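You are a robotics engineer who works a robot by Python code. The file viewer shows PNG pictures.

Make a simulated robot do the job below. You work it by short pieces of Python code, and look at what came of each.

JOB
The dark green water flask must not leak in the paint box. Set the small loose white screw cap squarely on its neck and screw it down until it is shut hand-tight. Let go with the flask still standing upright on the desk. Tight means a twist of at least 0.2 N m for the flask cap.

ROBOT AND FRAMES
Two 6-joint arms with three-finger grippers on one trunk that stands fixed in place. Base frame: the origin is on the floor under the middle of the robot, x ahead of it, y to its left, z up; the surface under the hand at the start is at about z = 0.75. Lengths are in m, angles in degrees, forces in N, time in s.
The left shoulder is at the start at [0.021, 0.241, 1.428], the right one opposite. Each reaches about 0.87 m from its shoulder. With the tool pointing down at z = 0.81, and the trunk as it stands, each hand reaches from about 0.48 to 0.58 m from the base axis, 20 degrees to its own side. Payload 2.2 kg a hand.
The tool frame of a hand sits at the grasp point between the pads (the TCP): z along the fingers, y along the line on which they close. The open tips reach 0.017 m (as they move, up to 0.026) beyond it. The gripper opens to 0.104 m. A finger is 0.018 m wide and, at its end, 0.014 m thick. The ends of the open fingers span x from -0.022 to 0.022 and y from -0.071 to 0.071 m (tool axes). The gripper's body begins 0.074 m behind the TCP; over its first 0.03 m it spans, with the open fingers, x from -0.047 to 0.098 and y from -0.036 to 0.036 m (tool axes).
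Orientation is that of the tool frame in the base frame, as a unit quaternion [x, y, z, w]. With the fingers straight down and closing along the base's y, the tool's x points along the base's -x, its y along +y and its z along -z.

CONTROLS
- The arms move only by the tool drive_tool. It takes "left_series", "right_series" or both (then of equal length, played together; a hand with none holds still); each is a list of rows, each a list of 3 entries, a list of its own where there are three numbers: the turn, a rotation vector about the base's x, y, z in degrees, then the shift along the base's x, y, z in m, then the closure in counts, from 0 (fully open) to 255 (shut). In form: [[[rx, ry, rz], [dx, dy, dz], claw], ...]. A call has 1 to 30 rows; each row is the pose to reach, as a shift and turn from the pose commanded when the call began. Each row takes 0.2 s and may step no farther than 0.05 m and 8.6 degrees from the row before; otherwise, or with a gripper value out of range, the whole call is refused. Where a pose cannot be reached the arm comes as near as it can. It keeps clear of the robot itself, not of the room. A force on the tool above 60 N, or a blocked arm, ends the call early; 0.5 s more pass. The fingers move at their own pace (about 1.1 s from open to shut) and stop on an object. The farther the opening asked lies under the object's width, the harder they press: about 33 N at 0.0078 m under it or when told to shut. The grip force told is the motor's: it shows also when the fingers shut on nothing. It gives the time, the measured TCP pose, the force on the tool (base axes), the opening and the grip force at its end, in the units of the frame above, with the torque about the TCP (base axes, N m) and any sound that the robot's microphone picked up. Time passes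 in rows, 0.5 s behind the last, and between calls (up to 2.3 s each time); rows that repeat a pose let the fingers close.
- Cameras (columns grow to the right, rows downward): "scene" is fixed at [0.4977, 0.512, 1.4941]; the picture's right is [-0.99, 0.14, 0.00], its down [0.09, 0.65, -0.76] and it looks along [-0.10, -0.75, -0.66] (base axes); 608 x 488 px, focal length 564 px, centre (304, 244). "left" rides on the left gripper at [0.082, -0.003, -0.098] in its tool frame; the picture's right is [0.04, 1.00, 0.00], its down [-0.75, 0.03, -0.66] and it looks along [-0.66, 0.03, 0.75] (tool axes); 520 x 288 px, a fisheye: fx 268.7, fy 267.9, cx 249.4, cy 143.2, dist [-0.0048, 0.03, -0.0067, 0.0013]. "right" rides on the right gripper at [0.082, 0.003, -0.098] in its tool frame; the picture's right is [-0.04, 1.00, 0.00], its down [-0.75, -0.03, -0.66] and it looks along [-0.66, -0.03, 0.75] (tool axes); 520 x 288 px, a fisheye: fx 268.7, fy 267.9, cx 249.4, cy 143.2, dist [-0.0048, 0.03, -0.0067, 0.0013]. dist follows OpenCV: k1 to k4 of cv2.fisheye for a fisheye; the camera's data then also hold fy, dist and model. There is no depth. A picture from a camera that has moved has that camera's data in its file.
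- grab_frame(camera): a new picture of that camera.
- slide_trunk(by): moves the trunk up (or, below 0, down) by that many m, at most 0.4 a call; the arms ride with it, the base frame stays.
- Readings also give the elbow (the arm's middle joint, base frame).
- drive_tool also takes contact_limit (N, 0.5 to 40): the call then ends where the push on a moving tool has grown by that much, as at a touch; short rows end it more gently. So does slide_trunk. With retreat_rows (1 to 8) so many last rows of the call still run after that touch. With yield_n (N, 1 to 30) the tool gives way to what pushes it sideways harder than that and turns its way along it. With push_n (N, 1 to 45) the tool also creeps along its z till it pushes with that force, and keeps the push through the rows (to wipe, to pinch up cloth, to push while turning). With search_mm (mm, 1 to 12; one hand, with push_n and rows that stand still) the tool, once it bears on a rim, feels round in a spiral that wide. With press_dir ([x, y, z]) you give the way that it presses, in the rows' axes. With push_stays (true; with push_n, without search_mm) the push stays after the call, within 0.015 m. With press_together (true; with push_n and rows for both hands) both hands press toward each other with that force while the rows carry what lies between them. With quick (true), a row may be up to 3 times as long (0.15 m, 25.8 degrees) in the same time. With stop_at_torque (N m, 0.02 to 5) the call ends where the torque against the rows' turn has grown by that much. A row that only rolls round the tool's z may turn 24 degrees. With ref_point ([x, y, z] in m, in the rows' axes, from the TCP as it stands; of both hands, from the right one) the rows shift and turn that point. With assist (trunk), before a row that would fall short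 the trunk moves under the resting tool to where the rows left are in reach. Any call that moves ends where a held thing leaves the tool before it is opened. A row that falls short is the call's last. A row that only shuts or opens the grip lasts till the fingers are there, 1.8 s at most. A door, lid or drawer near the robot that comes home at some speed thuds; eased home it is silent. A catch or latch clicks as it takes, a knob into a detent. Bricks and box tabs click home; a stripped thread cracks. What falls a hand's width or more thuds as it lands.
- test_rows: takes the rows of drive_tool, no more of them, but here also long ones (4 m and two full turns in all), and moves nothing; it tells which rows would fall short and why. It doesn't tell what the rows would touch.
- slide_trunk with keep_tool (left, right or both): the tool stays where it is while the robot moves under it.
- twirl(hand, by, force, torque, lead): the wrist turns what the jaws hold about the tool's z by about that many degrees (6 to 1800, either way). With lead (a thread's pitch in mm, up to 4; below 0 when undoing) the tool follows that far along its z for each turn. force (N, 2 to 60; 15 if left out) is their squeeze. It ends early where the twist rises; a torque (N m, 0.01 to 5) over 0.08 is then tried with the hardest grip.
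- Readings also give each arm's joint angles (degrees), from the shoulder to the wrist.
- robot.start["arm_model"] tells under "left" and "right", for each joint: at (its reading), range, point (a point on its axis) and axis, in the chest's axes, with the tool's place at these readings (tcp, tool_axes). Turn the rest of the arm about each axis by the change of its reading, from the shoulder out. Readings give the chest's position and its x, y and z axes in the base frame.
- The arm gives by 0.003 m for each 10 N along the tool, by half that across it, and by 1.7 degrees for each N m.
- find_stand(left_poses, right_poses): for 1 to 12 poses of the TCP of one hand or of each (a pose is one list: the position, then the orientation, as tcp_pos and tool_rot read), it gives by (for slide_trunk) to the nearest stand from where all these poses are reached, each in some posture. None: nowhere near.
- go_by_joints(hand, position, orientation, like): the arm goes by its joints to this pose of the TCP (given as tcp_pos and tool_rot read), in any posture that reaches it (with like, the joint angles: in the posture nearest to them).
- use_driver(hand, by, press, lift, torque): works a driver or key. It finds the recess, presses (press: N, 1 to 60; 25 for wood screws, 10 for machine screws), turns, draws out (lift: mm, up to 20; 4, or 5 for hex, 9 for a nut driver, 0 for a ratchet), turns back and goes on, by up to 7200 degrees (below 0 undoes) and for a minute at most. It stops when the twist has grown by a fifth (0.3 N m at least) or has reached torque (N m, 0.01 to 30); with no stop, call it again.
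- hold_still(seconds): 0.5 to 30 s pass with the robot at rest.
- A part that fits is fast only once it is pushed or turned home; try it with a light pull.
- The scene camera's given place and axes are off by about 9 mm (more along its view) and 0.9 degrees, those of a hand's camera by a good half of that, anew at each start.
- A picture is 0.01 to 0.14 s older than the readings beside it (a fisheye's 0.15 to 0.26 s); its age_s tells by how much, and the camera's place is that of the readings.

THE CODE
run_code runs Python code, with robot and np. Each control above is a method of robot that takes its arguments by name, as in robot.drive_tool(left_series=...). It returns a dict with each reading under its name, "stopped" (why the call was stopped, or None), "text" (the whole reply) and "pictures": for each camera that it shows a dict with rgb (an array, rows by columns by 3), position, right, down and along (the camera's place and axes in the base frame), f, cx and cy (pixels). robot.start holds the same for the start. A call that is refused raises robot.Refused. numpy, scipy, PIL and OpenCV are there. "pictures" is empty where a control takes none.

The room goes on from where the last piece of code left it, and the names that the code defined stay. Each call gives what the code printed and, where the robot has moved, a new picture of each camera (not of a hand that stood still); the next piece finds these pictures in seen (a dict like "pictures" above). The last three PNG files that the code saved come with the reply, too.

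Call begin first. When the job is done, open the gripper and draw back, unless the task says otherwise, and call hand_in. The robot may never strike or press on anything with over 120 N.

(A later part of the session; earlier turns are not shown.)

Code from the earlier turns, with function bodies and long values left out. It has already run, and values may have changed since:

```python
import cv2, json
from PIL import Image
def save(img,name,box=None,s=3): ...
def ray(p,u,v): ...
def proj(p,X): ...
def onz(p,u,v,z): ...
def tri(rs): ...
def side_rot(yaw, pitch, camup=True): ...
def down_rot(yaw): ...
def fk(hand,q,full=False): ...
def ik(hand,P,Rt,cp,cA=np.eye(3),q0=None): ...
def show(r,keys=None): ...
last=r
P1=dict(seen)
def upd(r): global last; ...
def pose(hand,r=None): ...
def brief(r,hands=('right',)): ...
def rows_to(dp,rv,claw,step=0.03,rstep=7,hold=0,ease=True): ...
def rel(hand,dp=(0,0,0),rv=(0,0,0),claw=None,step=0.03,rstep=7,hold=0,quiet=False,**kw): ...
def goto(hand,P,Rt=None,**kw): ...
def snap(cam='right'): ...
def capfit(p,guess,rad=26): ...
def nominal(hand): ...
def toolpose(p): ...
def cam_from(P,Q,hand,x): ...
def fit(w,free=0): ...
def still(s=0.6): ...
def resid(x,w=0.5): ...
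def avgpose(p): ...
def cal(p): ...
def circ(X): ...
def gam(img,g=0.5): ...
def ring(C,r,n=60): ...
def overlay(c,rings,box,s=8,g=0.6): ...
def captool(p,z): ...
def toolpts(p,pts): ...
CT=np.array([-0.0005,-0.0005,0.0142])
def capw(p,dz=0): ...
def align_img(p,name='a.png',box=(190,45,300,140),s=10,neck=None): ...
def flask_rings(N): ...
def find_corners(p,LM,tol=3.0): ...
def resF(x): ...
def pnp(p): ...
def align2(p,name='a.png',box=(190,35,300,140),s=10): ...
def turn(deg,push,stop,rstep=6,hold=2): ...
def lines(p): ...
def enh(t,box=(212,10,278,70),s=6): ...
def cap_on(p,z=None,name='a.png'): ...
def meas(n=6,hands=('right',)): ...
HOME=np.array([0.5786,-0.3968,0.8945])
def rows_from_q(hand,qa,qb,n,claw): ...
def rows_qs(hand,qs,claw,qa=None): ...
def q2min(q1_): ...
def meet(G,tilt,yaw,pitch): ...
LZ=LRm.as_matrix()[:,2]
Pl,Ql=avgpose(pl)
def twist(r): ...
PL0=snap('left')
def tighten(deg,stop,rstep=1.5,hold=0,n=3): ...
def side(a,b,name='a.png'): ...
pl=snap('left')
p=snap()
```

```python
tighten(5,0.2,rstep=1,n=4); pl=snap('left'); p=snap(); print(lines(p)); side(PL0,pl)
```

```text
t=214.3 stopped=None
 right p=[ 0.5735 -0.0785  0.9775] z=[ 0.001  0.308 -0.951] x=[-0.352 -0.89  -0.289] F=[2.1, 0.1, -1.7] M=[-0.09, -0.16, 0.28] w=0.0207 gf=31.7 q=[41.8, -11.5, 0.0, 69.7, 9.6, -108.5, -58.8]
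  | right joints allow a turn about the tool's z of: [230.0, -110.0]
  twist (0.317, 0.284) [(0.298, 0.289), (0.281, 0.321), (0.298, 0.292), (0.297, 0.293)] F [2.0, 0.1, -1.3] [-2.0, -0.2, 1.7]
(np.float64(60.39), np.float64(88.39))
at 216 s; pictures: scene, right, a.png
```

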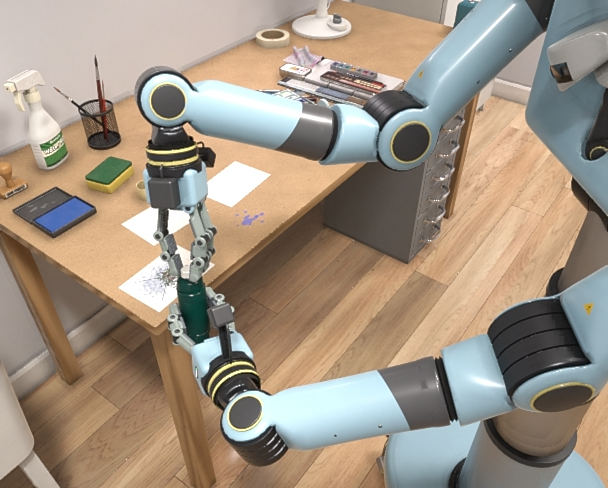

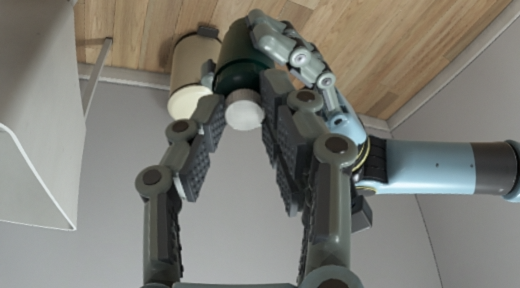

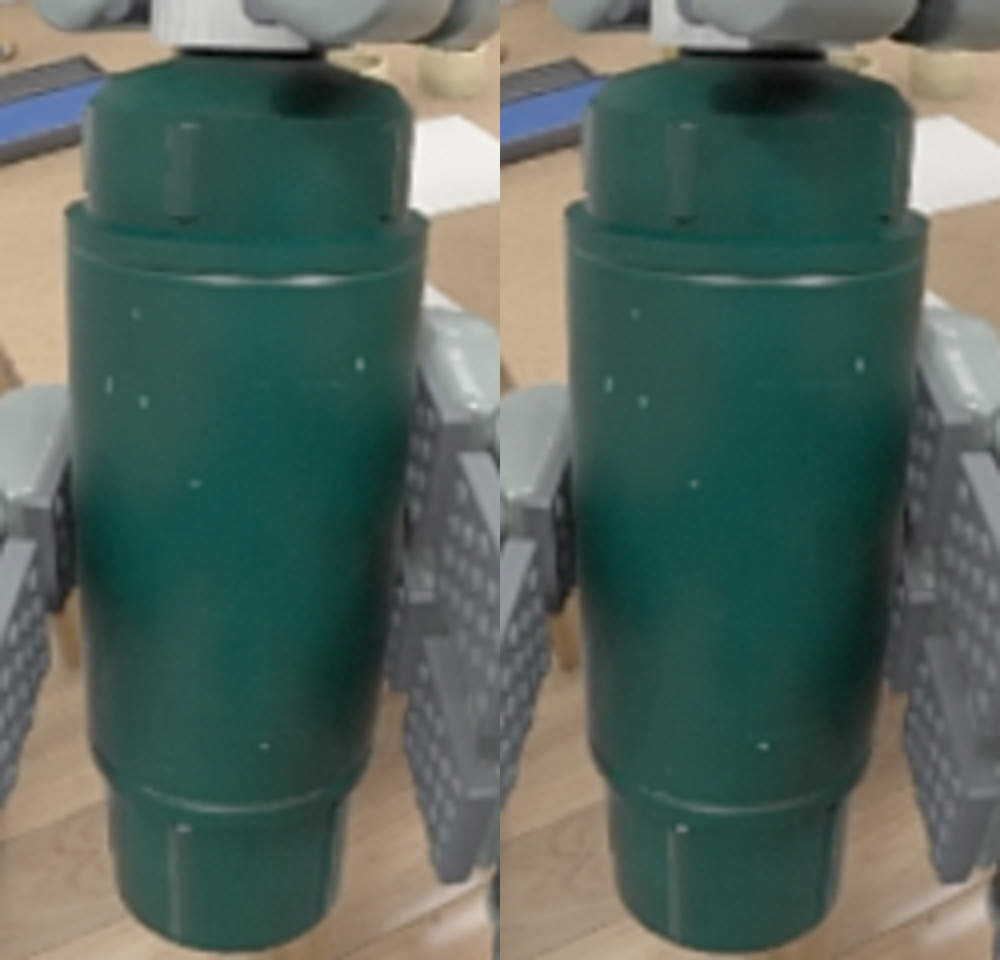

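```python
tighten(3,0.15,rstep=1,n=3); pl=snap('left'); side(PL0,pl,'b.png')
for c_ in (176,168,163,155,140):
    rel('left',claw=c_,hold=1,quiet=True); print(c_,last['left_gripper_width'],last['left_gripper_force'],last['right_contact_force'],twist(last),last['right_gripper_width'],last['stopped'])
still(); p=snap(); print(lines(p)); pl=snap('left'); side(PL0,pl)
```

```text
t=217.3 stopped=None
 right p=[ 0.575  -0.0784  0.9779] z=[ 0.003  0.307 -0.952] x=[-0.395 -0.874 -0.284] F=[0.3, -0.8, -1.7] M=[-0.08, -0.1, 0.36] w=0.0207 gf=31.9 q=[41.9, -11.6, 0.0, 69.5, 9.4, -108.4, -55.9]
  | right joints allow a turn about the tool's z of: [220.0, -110.0]
  twist (0.375, 0.338) [(0.321, 0.307), (0.324, 0.316), (0.316, 0.335)] F [-0.3, -2.9, -1.6] [1.1, 2.1, 0.2]
176 0.0377 18.8 [1.4, -0.1, -1.2] (0.118, 0.126) 0.0207 None
168 0.0373 6.1 [1.7, -1.1, -2.4] (0.021, 0.036) 0.0207 None
163 0.0375 0.5 [0.4, 0.5, -0.2] (-0.023, -0.03) 0.0207 None
155 0.0403 0.1 [0.1, 0.2, -2.3] (0.016, -0.026) 0.0207 None
140 0.0464 0.0 [0.0, 0.6, -1.0] (-0.044, -0.0) 0.0207 None
(np.float64(60.35), np.float64(88.4))
at 223 s; pictures: scene, right, left, b.png, a.png
```

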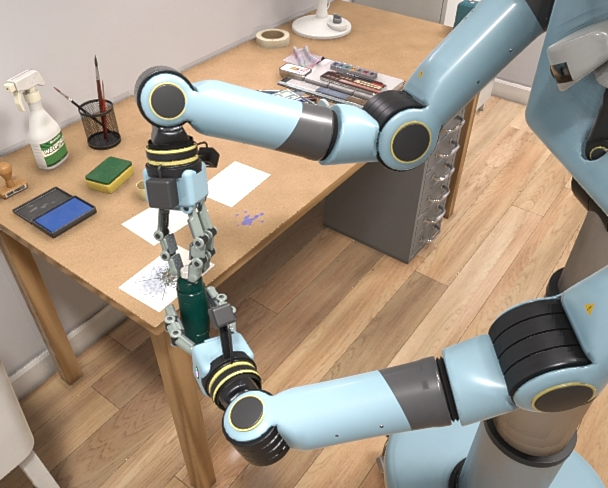

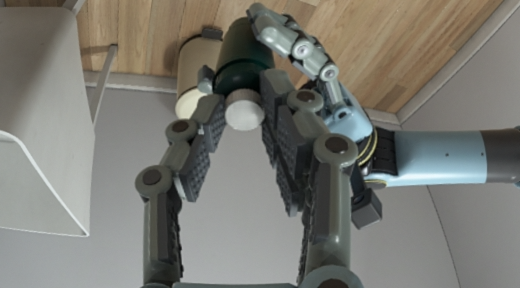

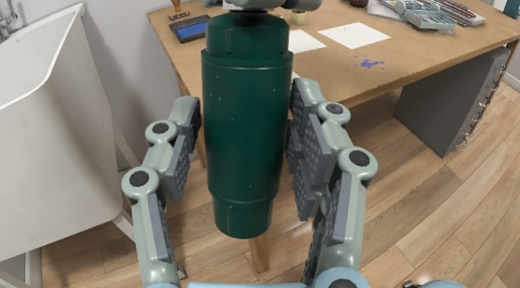

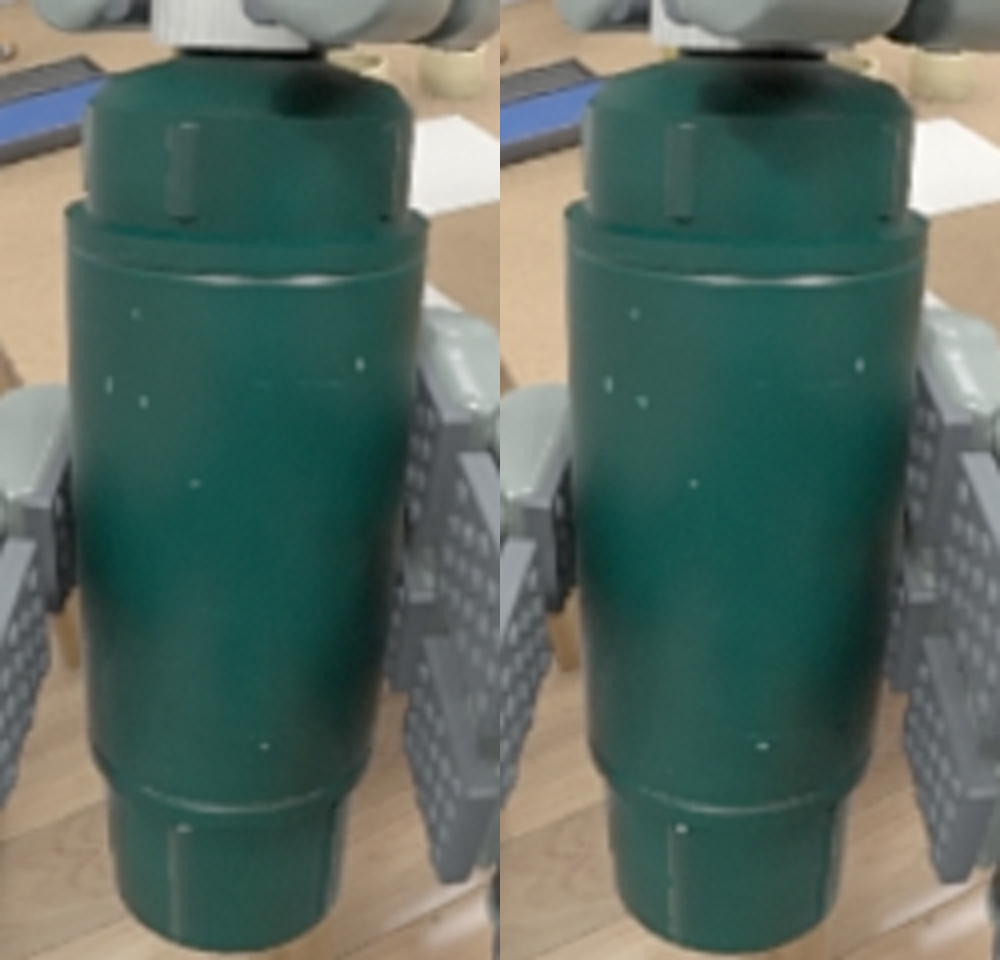

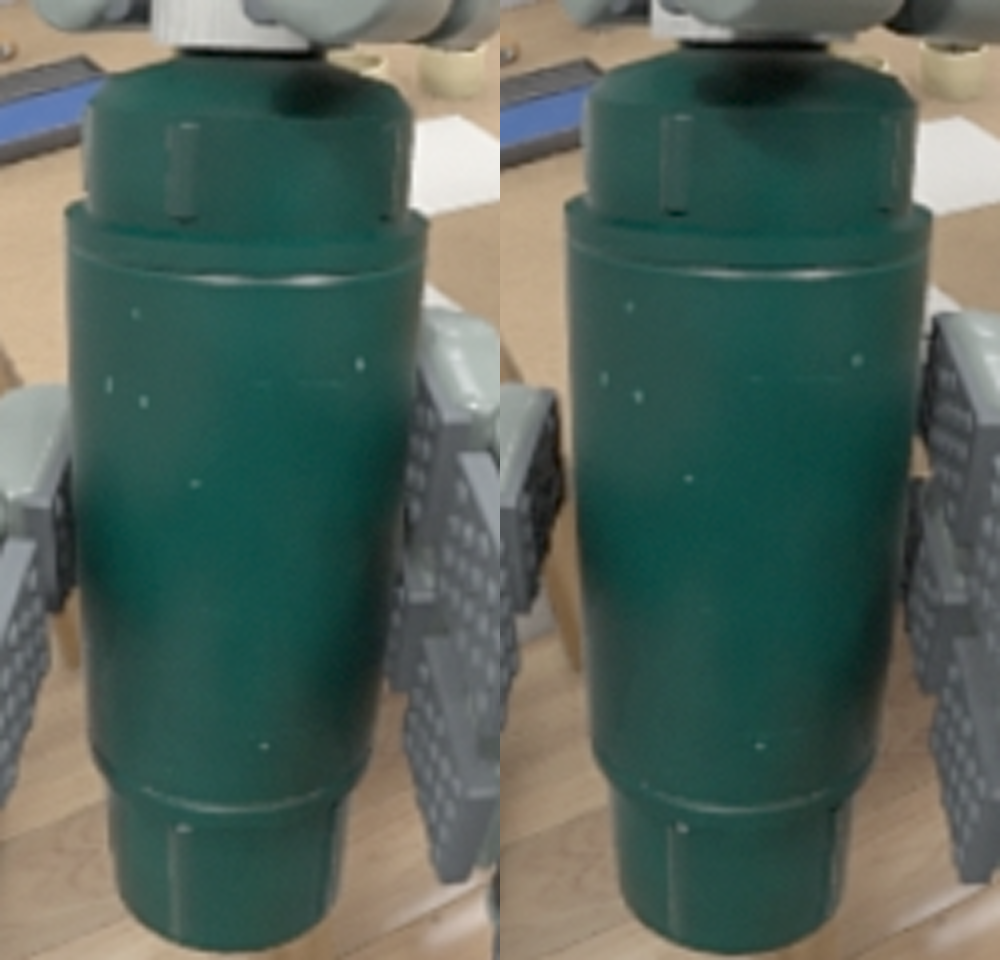

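```python
rel('left',claw=0,hold=1,quiet=True)
rel('left',-0.085*LZ,step=0.012,hold=1)
goto('right',(0.578,-0.26,0.97),down_rot(75),step=0.01,rstep=1.2,quiet=True)
goto('right',(HOME[0],HOME[1]-0.001,0.925),down_rot(112),step=0.01,rstep=3,hold=2); still(); p=snap(); print(lines(p))
s1=snap('scene'); save(s1['rgb'],'b.png',(160,130,240,255),8)
d=cap_on(p)
```

```text
t=226.1 stopped=None
 left p=[0.5432 0.033  0.9056] z=[ 0.34  -0.937 -0.085] x=[-0.074 -0.117  0.99 ] F=[0.1, -0.1, -0.4] M=[-0.03, -0.02, -0.01] w=0.1038 gf=0.0 q=[20.0, -1.0, 0.0, 60.1, 87.8, -68.9, 74.1]
  | left joints allow a turn about the tool's z of: [240.0, -90.0]
t=234.1 stopped=None
 right p=[ 0.5778 -0.3962  0.9254] z=[-0.004  0.001 -1.   ] x=[ 0.375 -0.927 -0.002] F=[-0.8, 0.2, -0.6] M=[-0.02, 0.02, -0.02] w=0.0207 gf=31.9 q=[43.1, 16.8, 0.0, 58.0, 12.6, -101.5, -120.9]
  | right joints allow a turn about the tool's z of: [290.0, -50.0]
(np.float64(60.15), np.float64(88.37))
pnp ['H', 'J'] d [0.1 0.2 0.5] res [-0.1 -0.   0.1  0.1]
grip point minus cap top (mm) [ 0.1  1.4 31.2] tool z [-0.0056  0.0015 -1.    ]
at 235 s; pictures: scene, right, left, b.png, a.png
```

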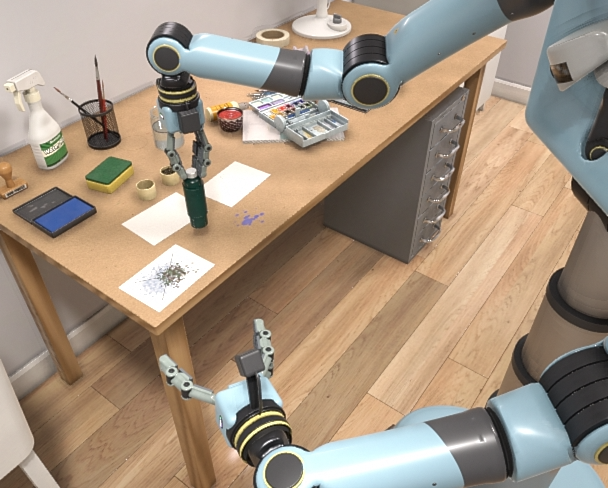

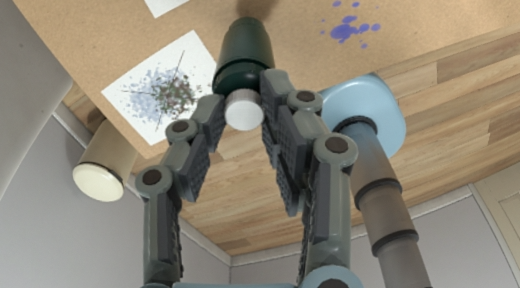

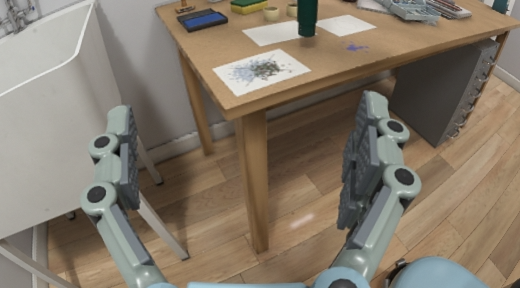

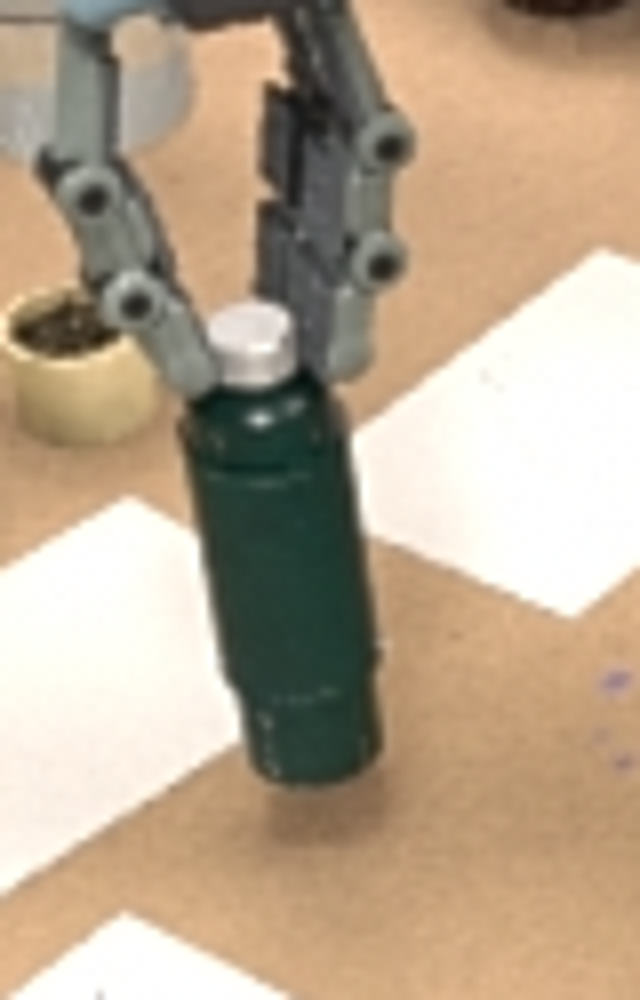

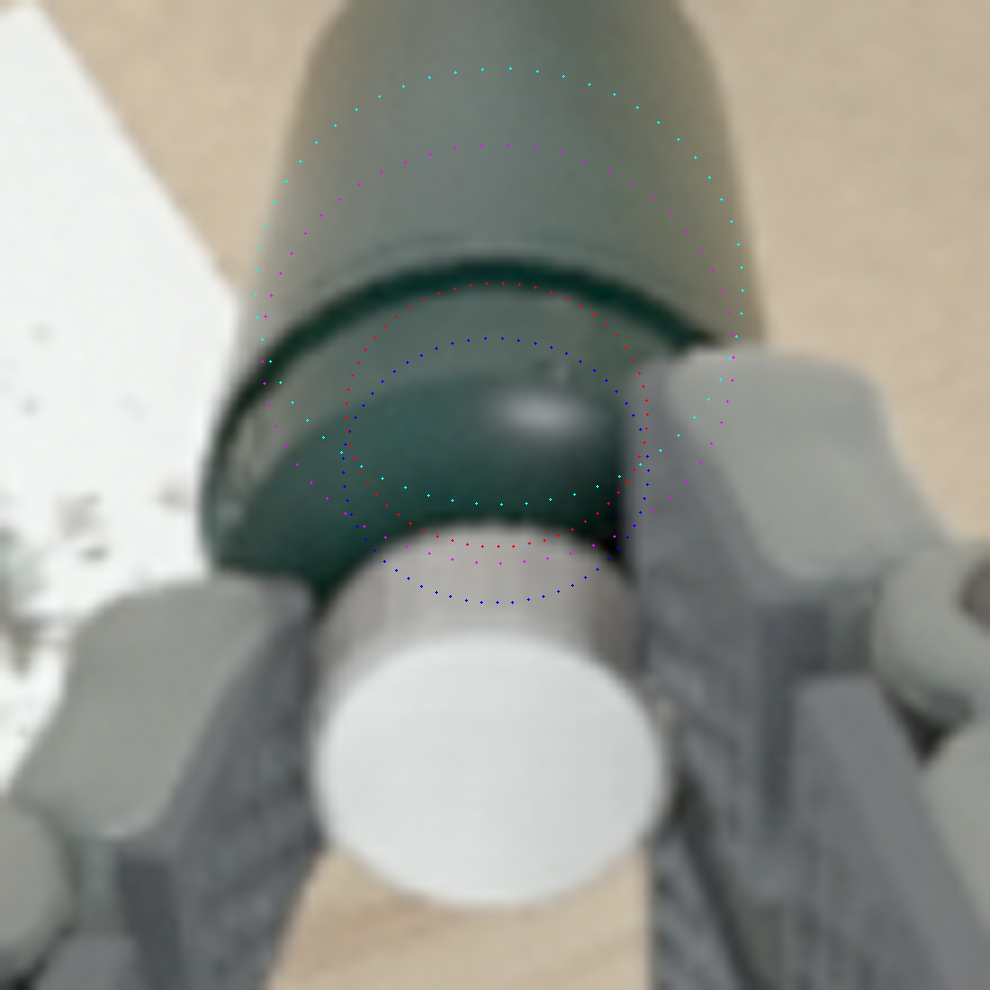

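```python
rel('right',(0,-0.001,-0.024),step=0.004,hold=1,contact_limit=4,quiet=True)
rel('right',(0,0,-0.013),step=0.0006,contact_limit=3); meas(2); p=snap(); d=cap_on(p); print(lines(p))
```

```text
t=240.3 stopped=stopped in row 16 (right hand): the force on the tool changed by as much as was asked; the commanded pose now lies on the row's line, as far along as the tool got
 right p=[ 0.5781 -0.398   0.8944] z=[-0.006  0.002 -1.   ] x=[ 0.372 -0.928 -0.004] F=[-0.5, -0.2, -1.1] M=[0.01, 0.06, 0.02] w=0.0207 gf=31.8 q=[42.6, 16.3, 0.0, 53.3, 12.1, -96.4, -121.6]
  | right joints allow a turn about the tool's z of: [290.0, -50.0]
  | stopped in row 16 (right hand): the force on the tool changed by as much as was asked; the commanded pose now lies on the row's line, as far along as the tool got
  right F [-0.4  0.5 -0.8] M [ 0.     0.01  -0.015] Mz [-0.01 -0.02]
pnp ['H', 'J'] d [-0.3  0.8  0.4] res [-0.   0.1  0.1  0.1]
grip point minus cap top (mm) [-0.5  0.1  0.7] tool z [-0.0055  0.0011 -1.    ]
(np.float64(60.14), np.float64(88.36))
at 241 s; pictures: scene, right, a.png
```

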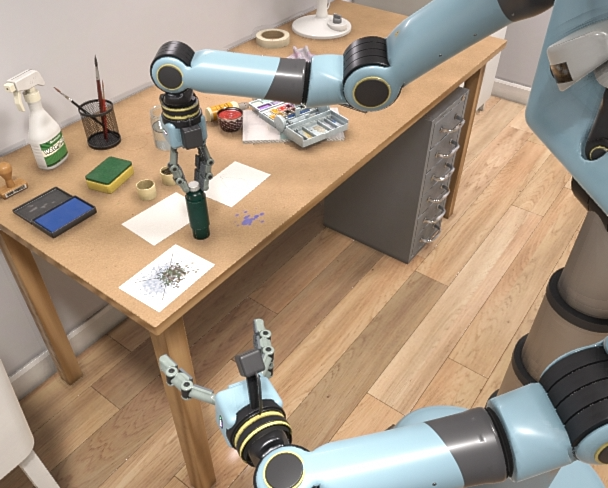

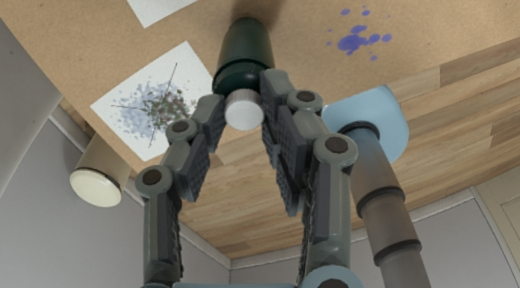

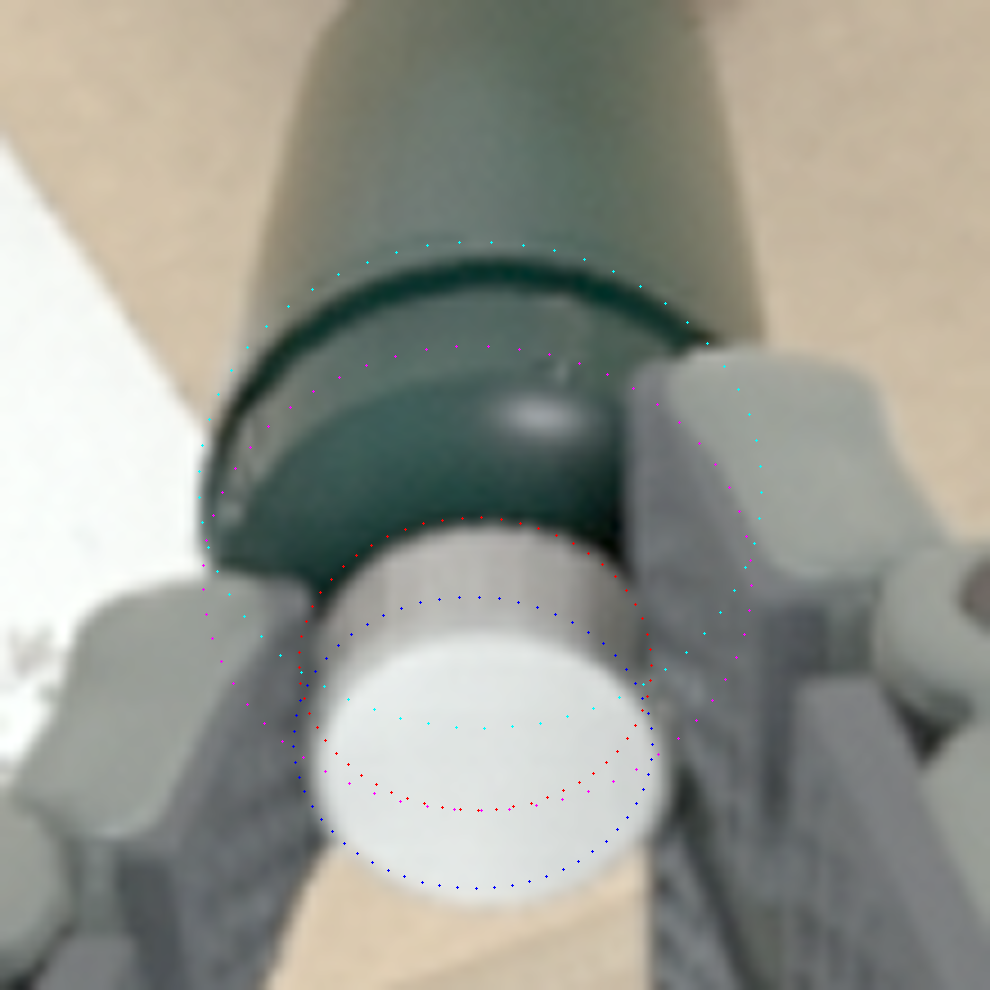

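```python
for k in range(3):
    rel('right',(0,0,-0.0008),hold=2,quiet=True); F=meas(2)['right'][0]; print(last['right_tcp_pos'])
    if F[2]>0.4: break
assert F[2]>0.2
for c_ in (215,206,200,192,182,165,130): rel('right',claw=c_,hold=1,quiet=True); print(c_,last['right_gripper_width'],last['right_gripper_force'],last['right_contact_force'],last['stopped'])
still(1.0); brief(last); p=snap(); d=cap_on(p)
```

```text
right F [-0.05 -0.65  0.95] M [-0.01  0.01  0.02] Mz [0.02 0.02]
[0.5773, -0.3963, 0.8949]
215 0.0207 14.4 [0.7, 0.1, 1.5] None
206 0.0207 2.6 [0.3, -0.1, 0.5] None
200 0.0218 0.1 [-0.3, 0.9, 0.4] None
192 0.0258 0.6 [-0.2, -0.6, 0.1] None
182 0.0297 0.1 [-0.1, -0.1, -0.6] None
165 0.0374 0.0 [-0.3, 0.7, 0.5] None
130 0.0514 0.1 [-0.8, -0.2, 0.0] None
t=249.8 stopped=None
 right p=[ 0.5786 -0.3953  0.8938] z=[ 0.001 -0.003 -1.   ] x=[ 0.382 -0.924  0.003] F=[0.0, 0.8, 0.2] M=[-0.03, -0.02, 0.01] w=0.0514 gf=0.2 q=[42.1, 16.2, 0.0, 54.2, 12.2, -96.4, -121.8]
pnp ['H'] d [-0.5 -0.3 -0.2] res [ 0.1 -0. ]
grip point minus cap top (mm) [-0.   2.  -0.9] tool z [ 8.0e-04 -1.5e-03 -1.0e+00]
at 250 s; pictures: scene, right, a.png
```

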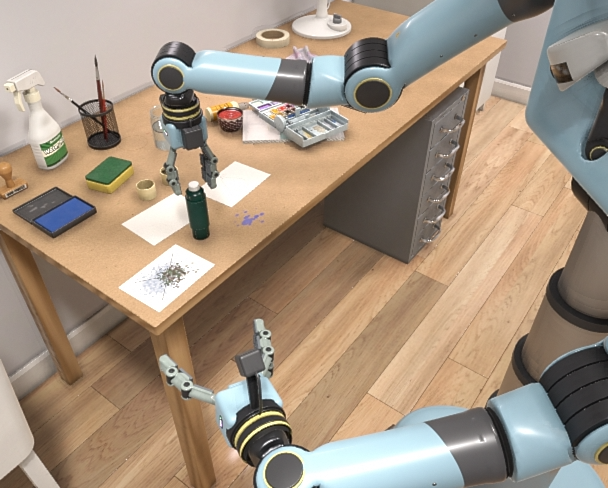

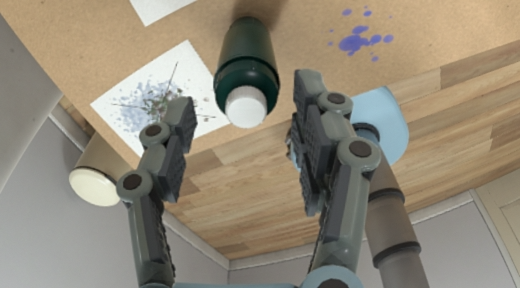

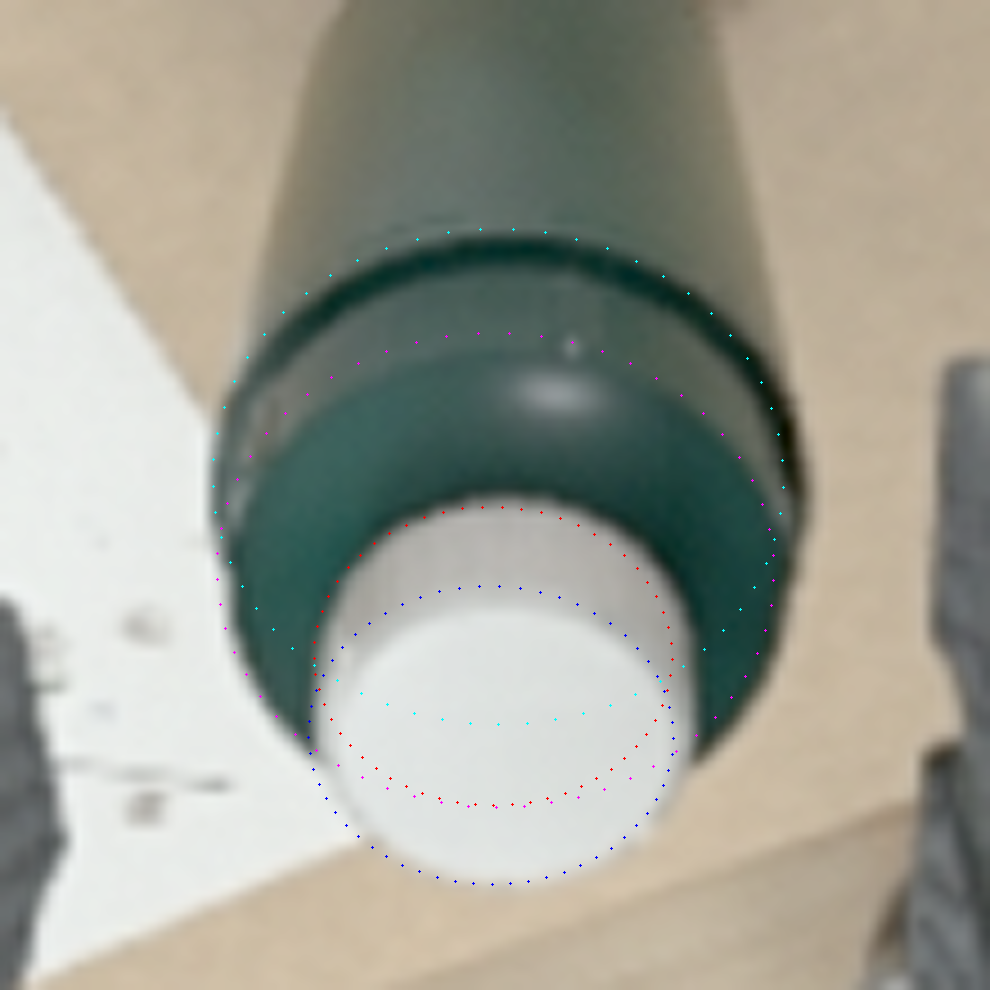

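```python
rel('right',(0,0,0.06),claw=0,step=0.008,quiet=True)
goto('right',(0.43,-0.44,0.96),down_rot(15),step=0.02,rstep=7,hold=2); still(2.0); brief(last,('left','right'))
p=snap(); s1=snap('scene')
save(gam(p['rgb'],.7),'a.png',(190,70,350,230),6)
a=P1['scene']['rgb'][20:330,0:460]; b=s1['rgb'][20:330,0:460]
save(np.hstack([a,b]),'b.png',None,1.8)
```

```text
t=255.1 stopped=None
 right p=[ 0.4308 -0.4395  0.9597] z=[ 0.002 -0.002 -1.   ] x=[-0.968 -0.252 -0.002] F=[0.3, 0.6, -0.3] M=[-0.01, 0.0, -0.02] w=0.1039 gf=0.1 q=[16.3, 37.4, 0.0, 98.8, 39.2, -112.2, -8.8]
  | right joints allow a turn about the tool's z of: [180.0, -160.0]
t=257.1 stopped=None
 left p=[0.5433 0.0321 0.9068] z=[ 0.344 -0.935 -0.087] x=[-0.075 -0.12   0.99 ] F=[0.4, 0.2, 0.4] M=[-0.03, 0.0, -0.02] w=0.1038 gf=0.0 q=[20.1, -1.1, 0.0, 60.0, 87.9, -68.9, 74.0]
 right p=[ 0.4306 -0.4394  0.9597] z=[ 0.002  0.    -1.   ] x=[-0.967 -0.254 -0.002] F=[0.3, -0.4, -0.1] M=[0.03, 0.02, 0.01] w=0.1039 gf=0.0 q=[16.3, 37.4, 0.0, 98.8, 39.2, -112.2, -9.0]
at 257 s; pictures: scene, right, a.png, b.png
```

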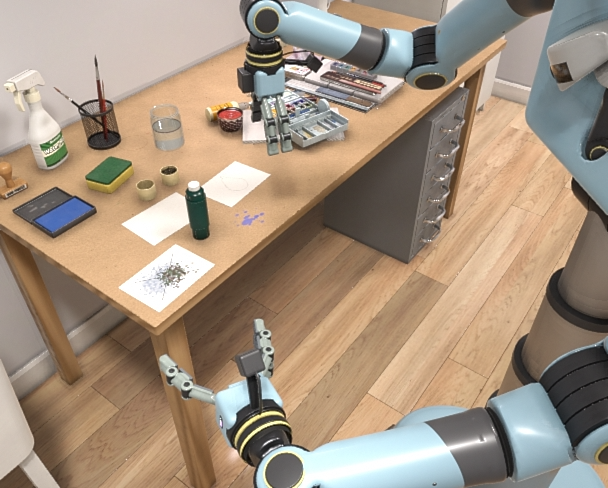

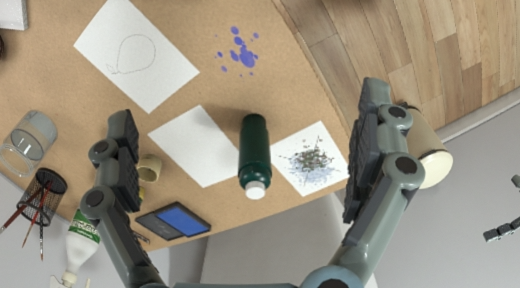

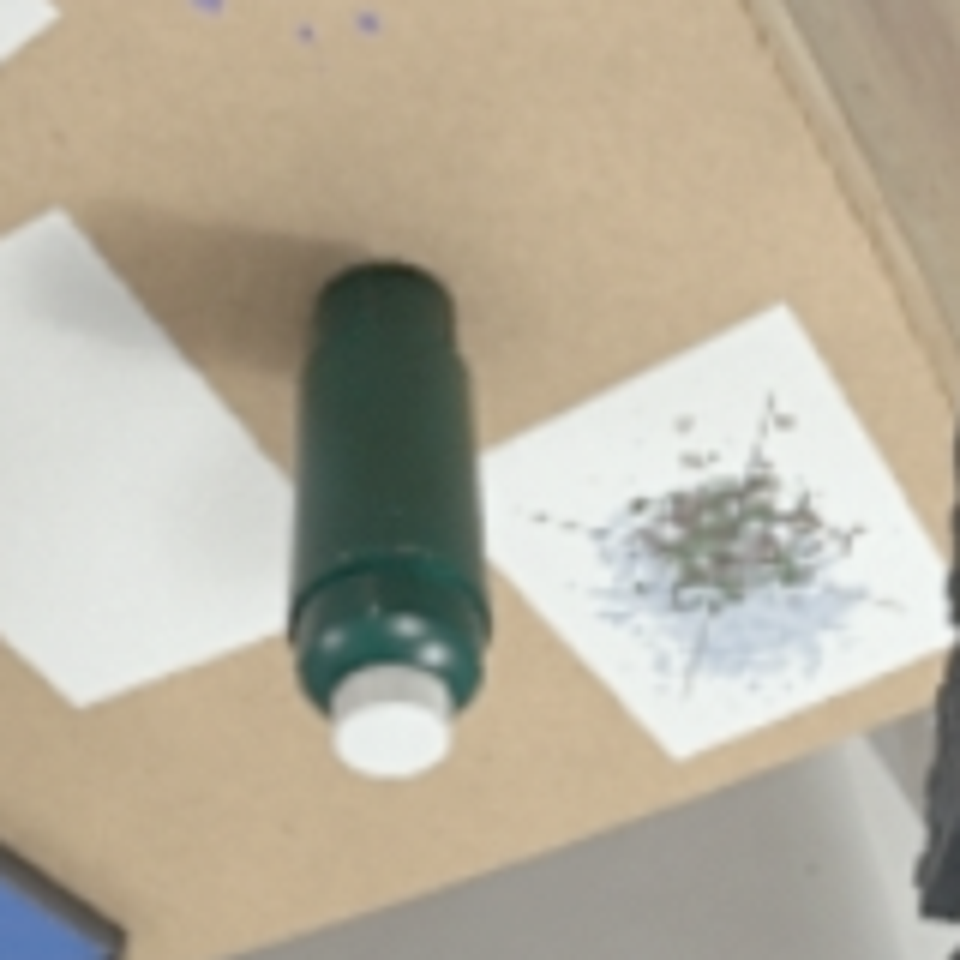

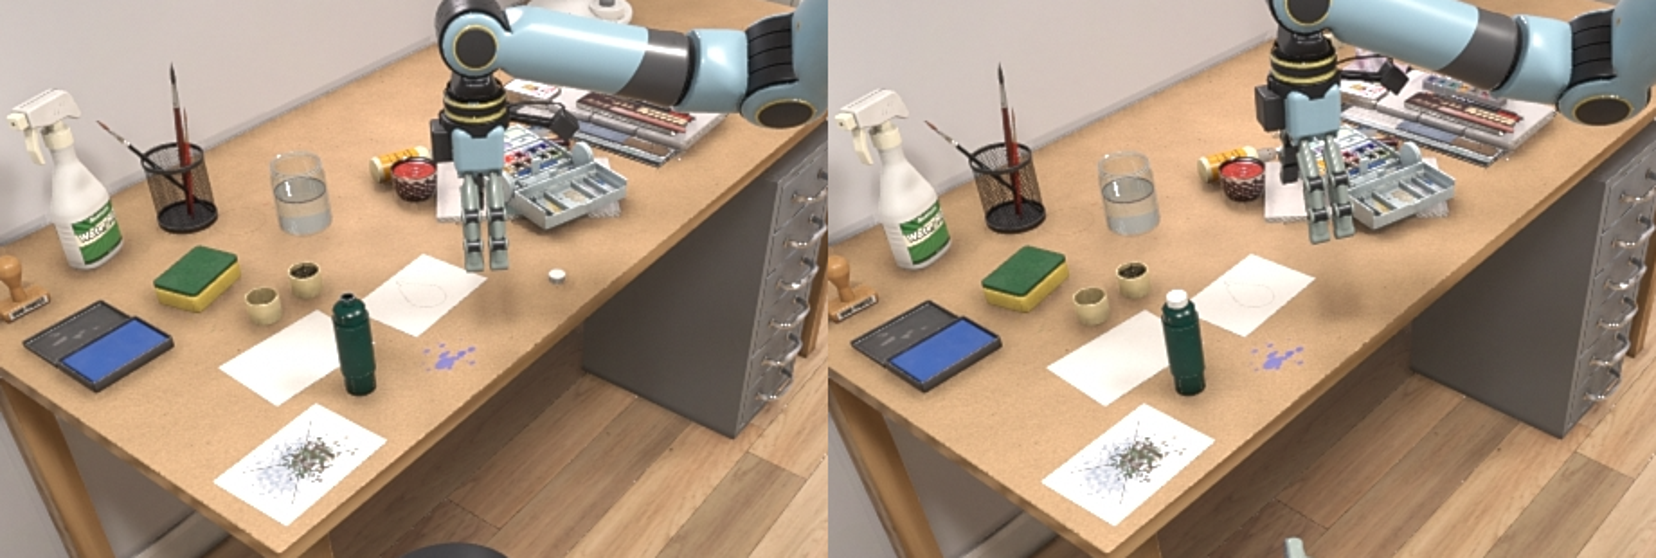

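Request:
hand_in()

```text
Handed in.
```

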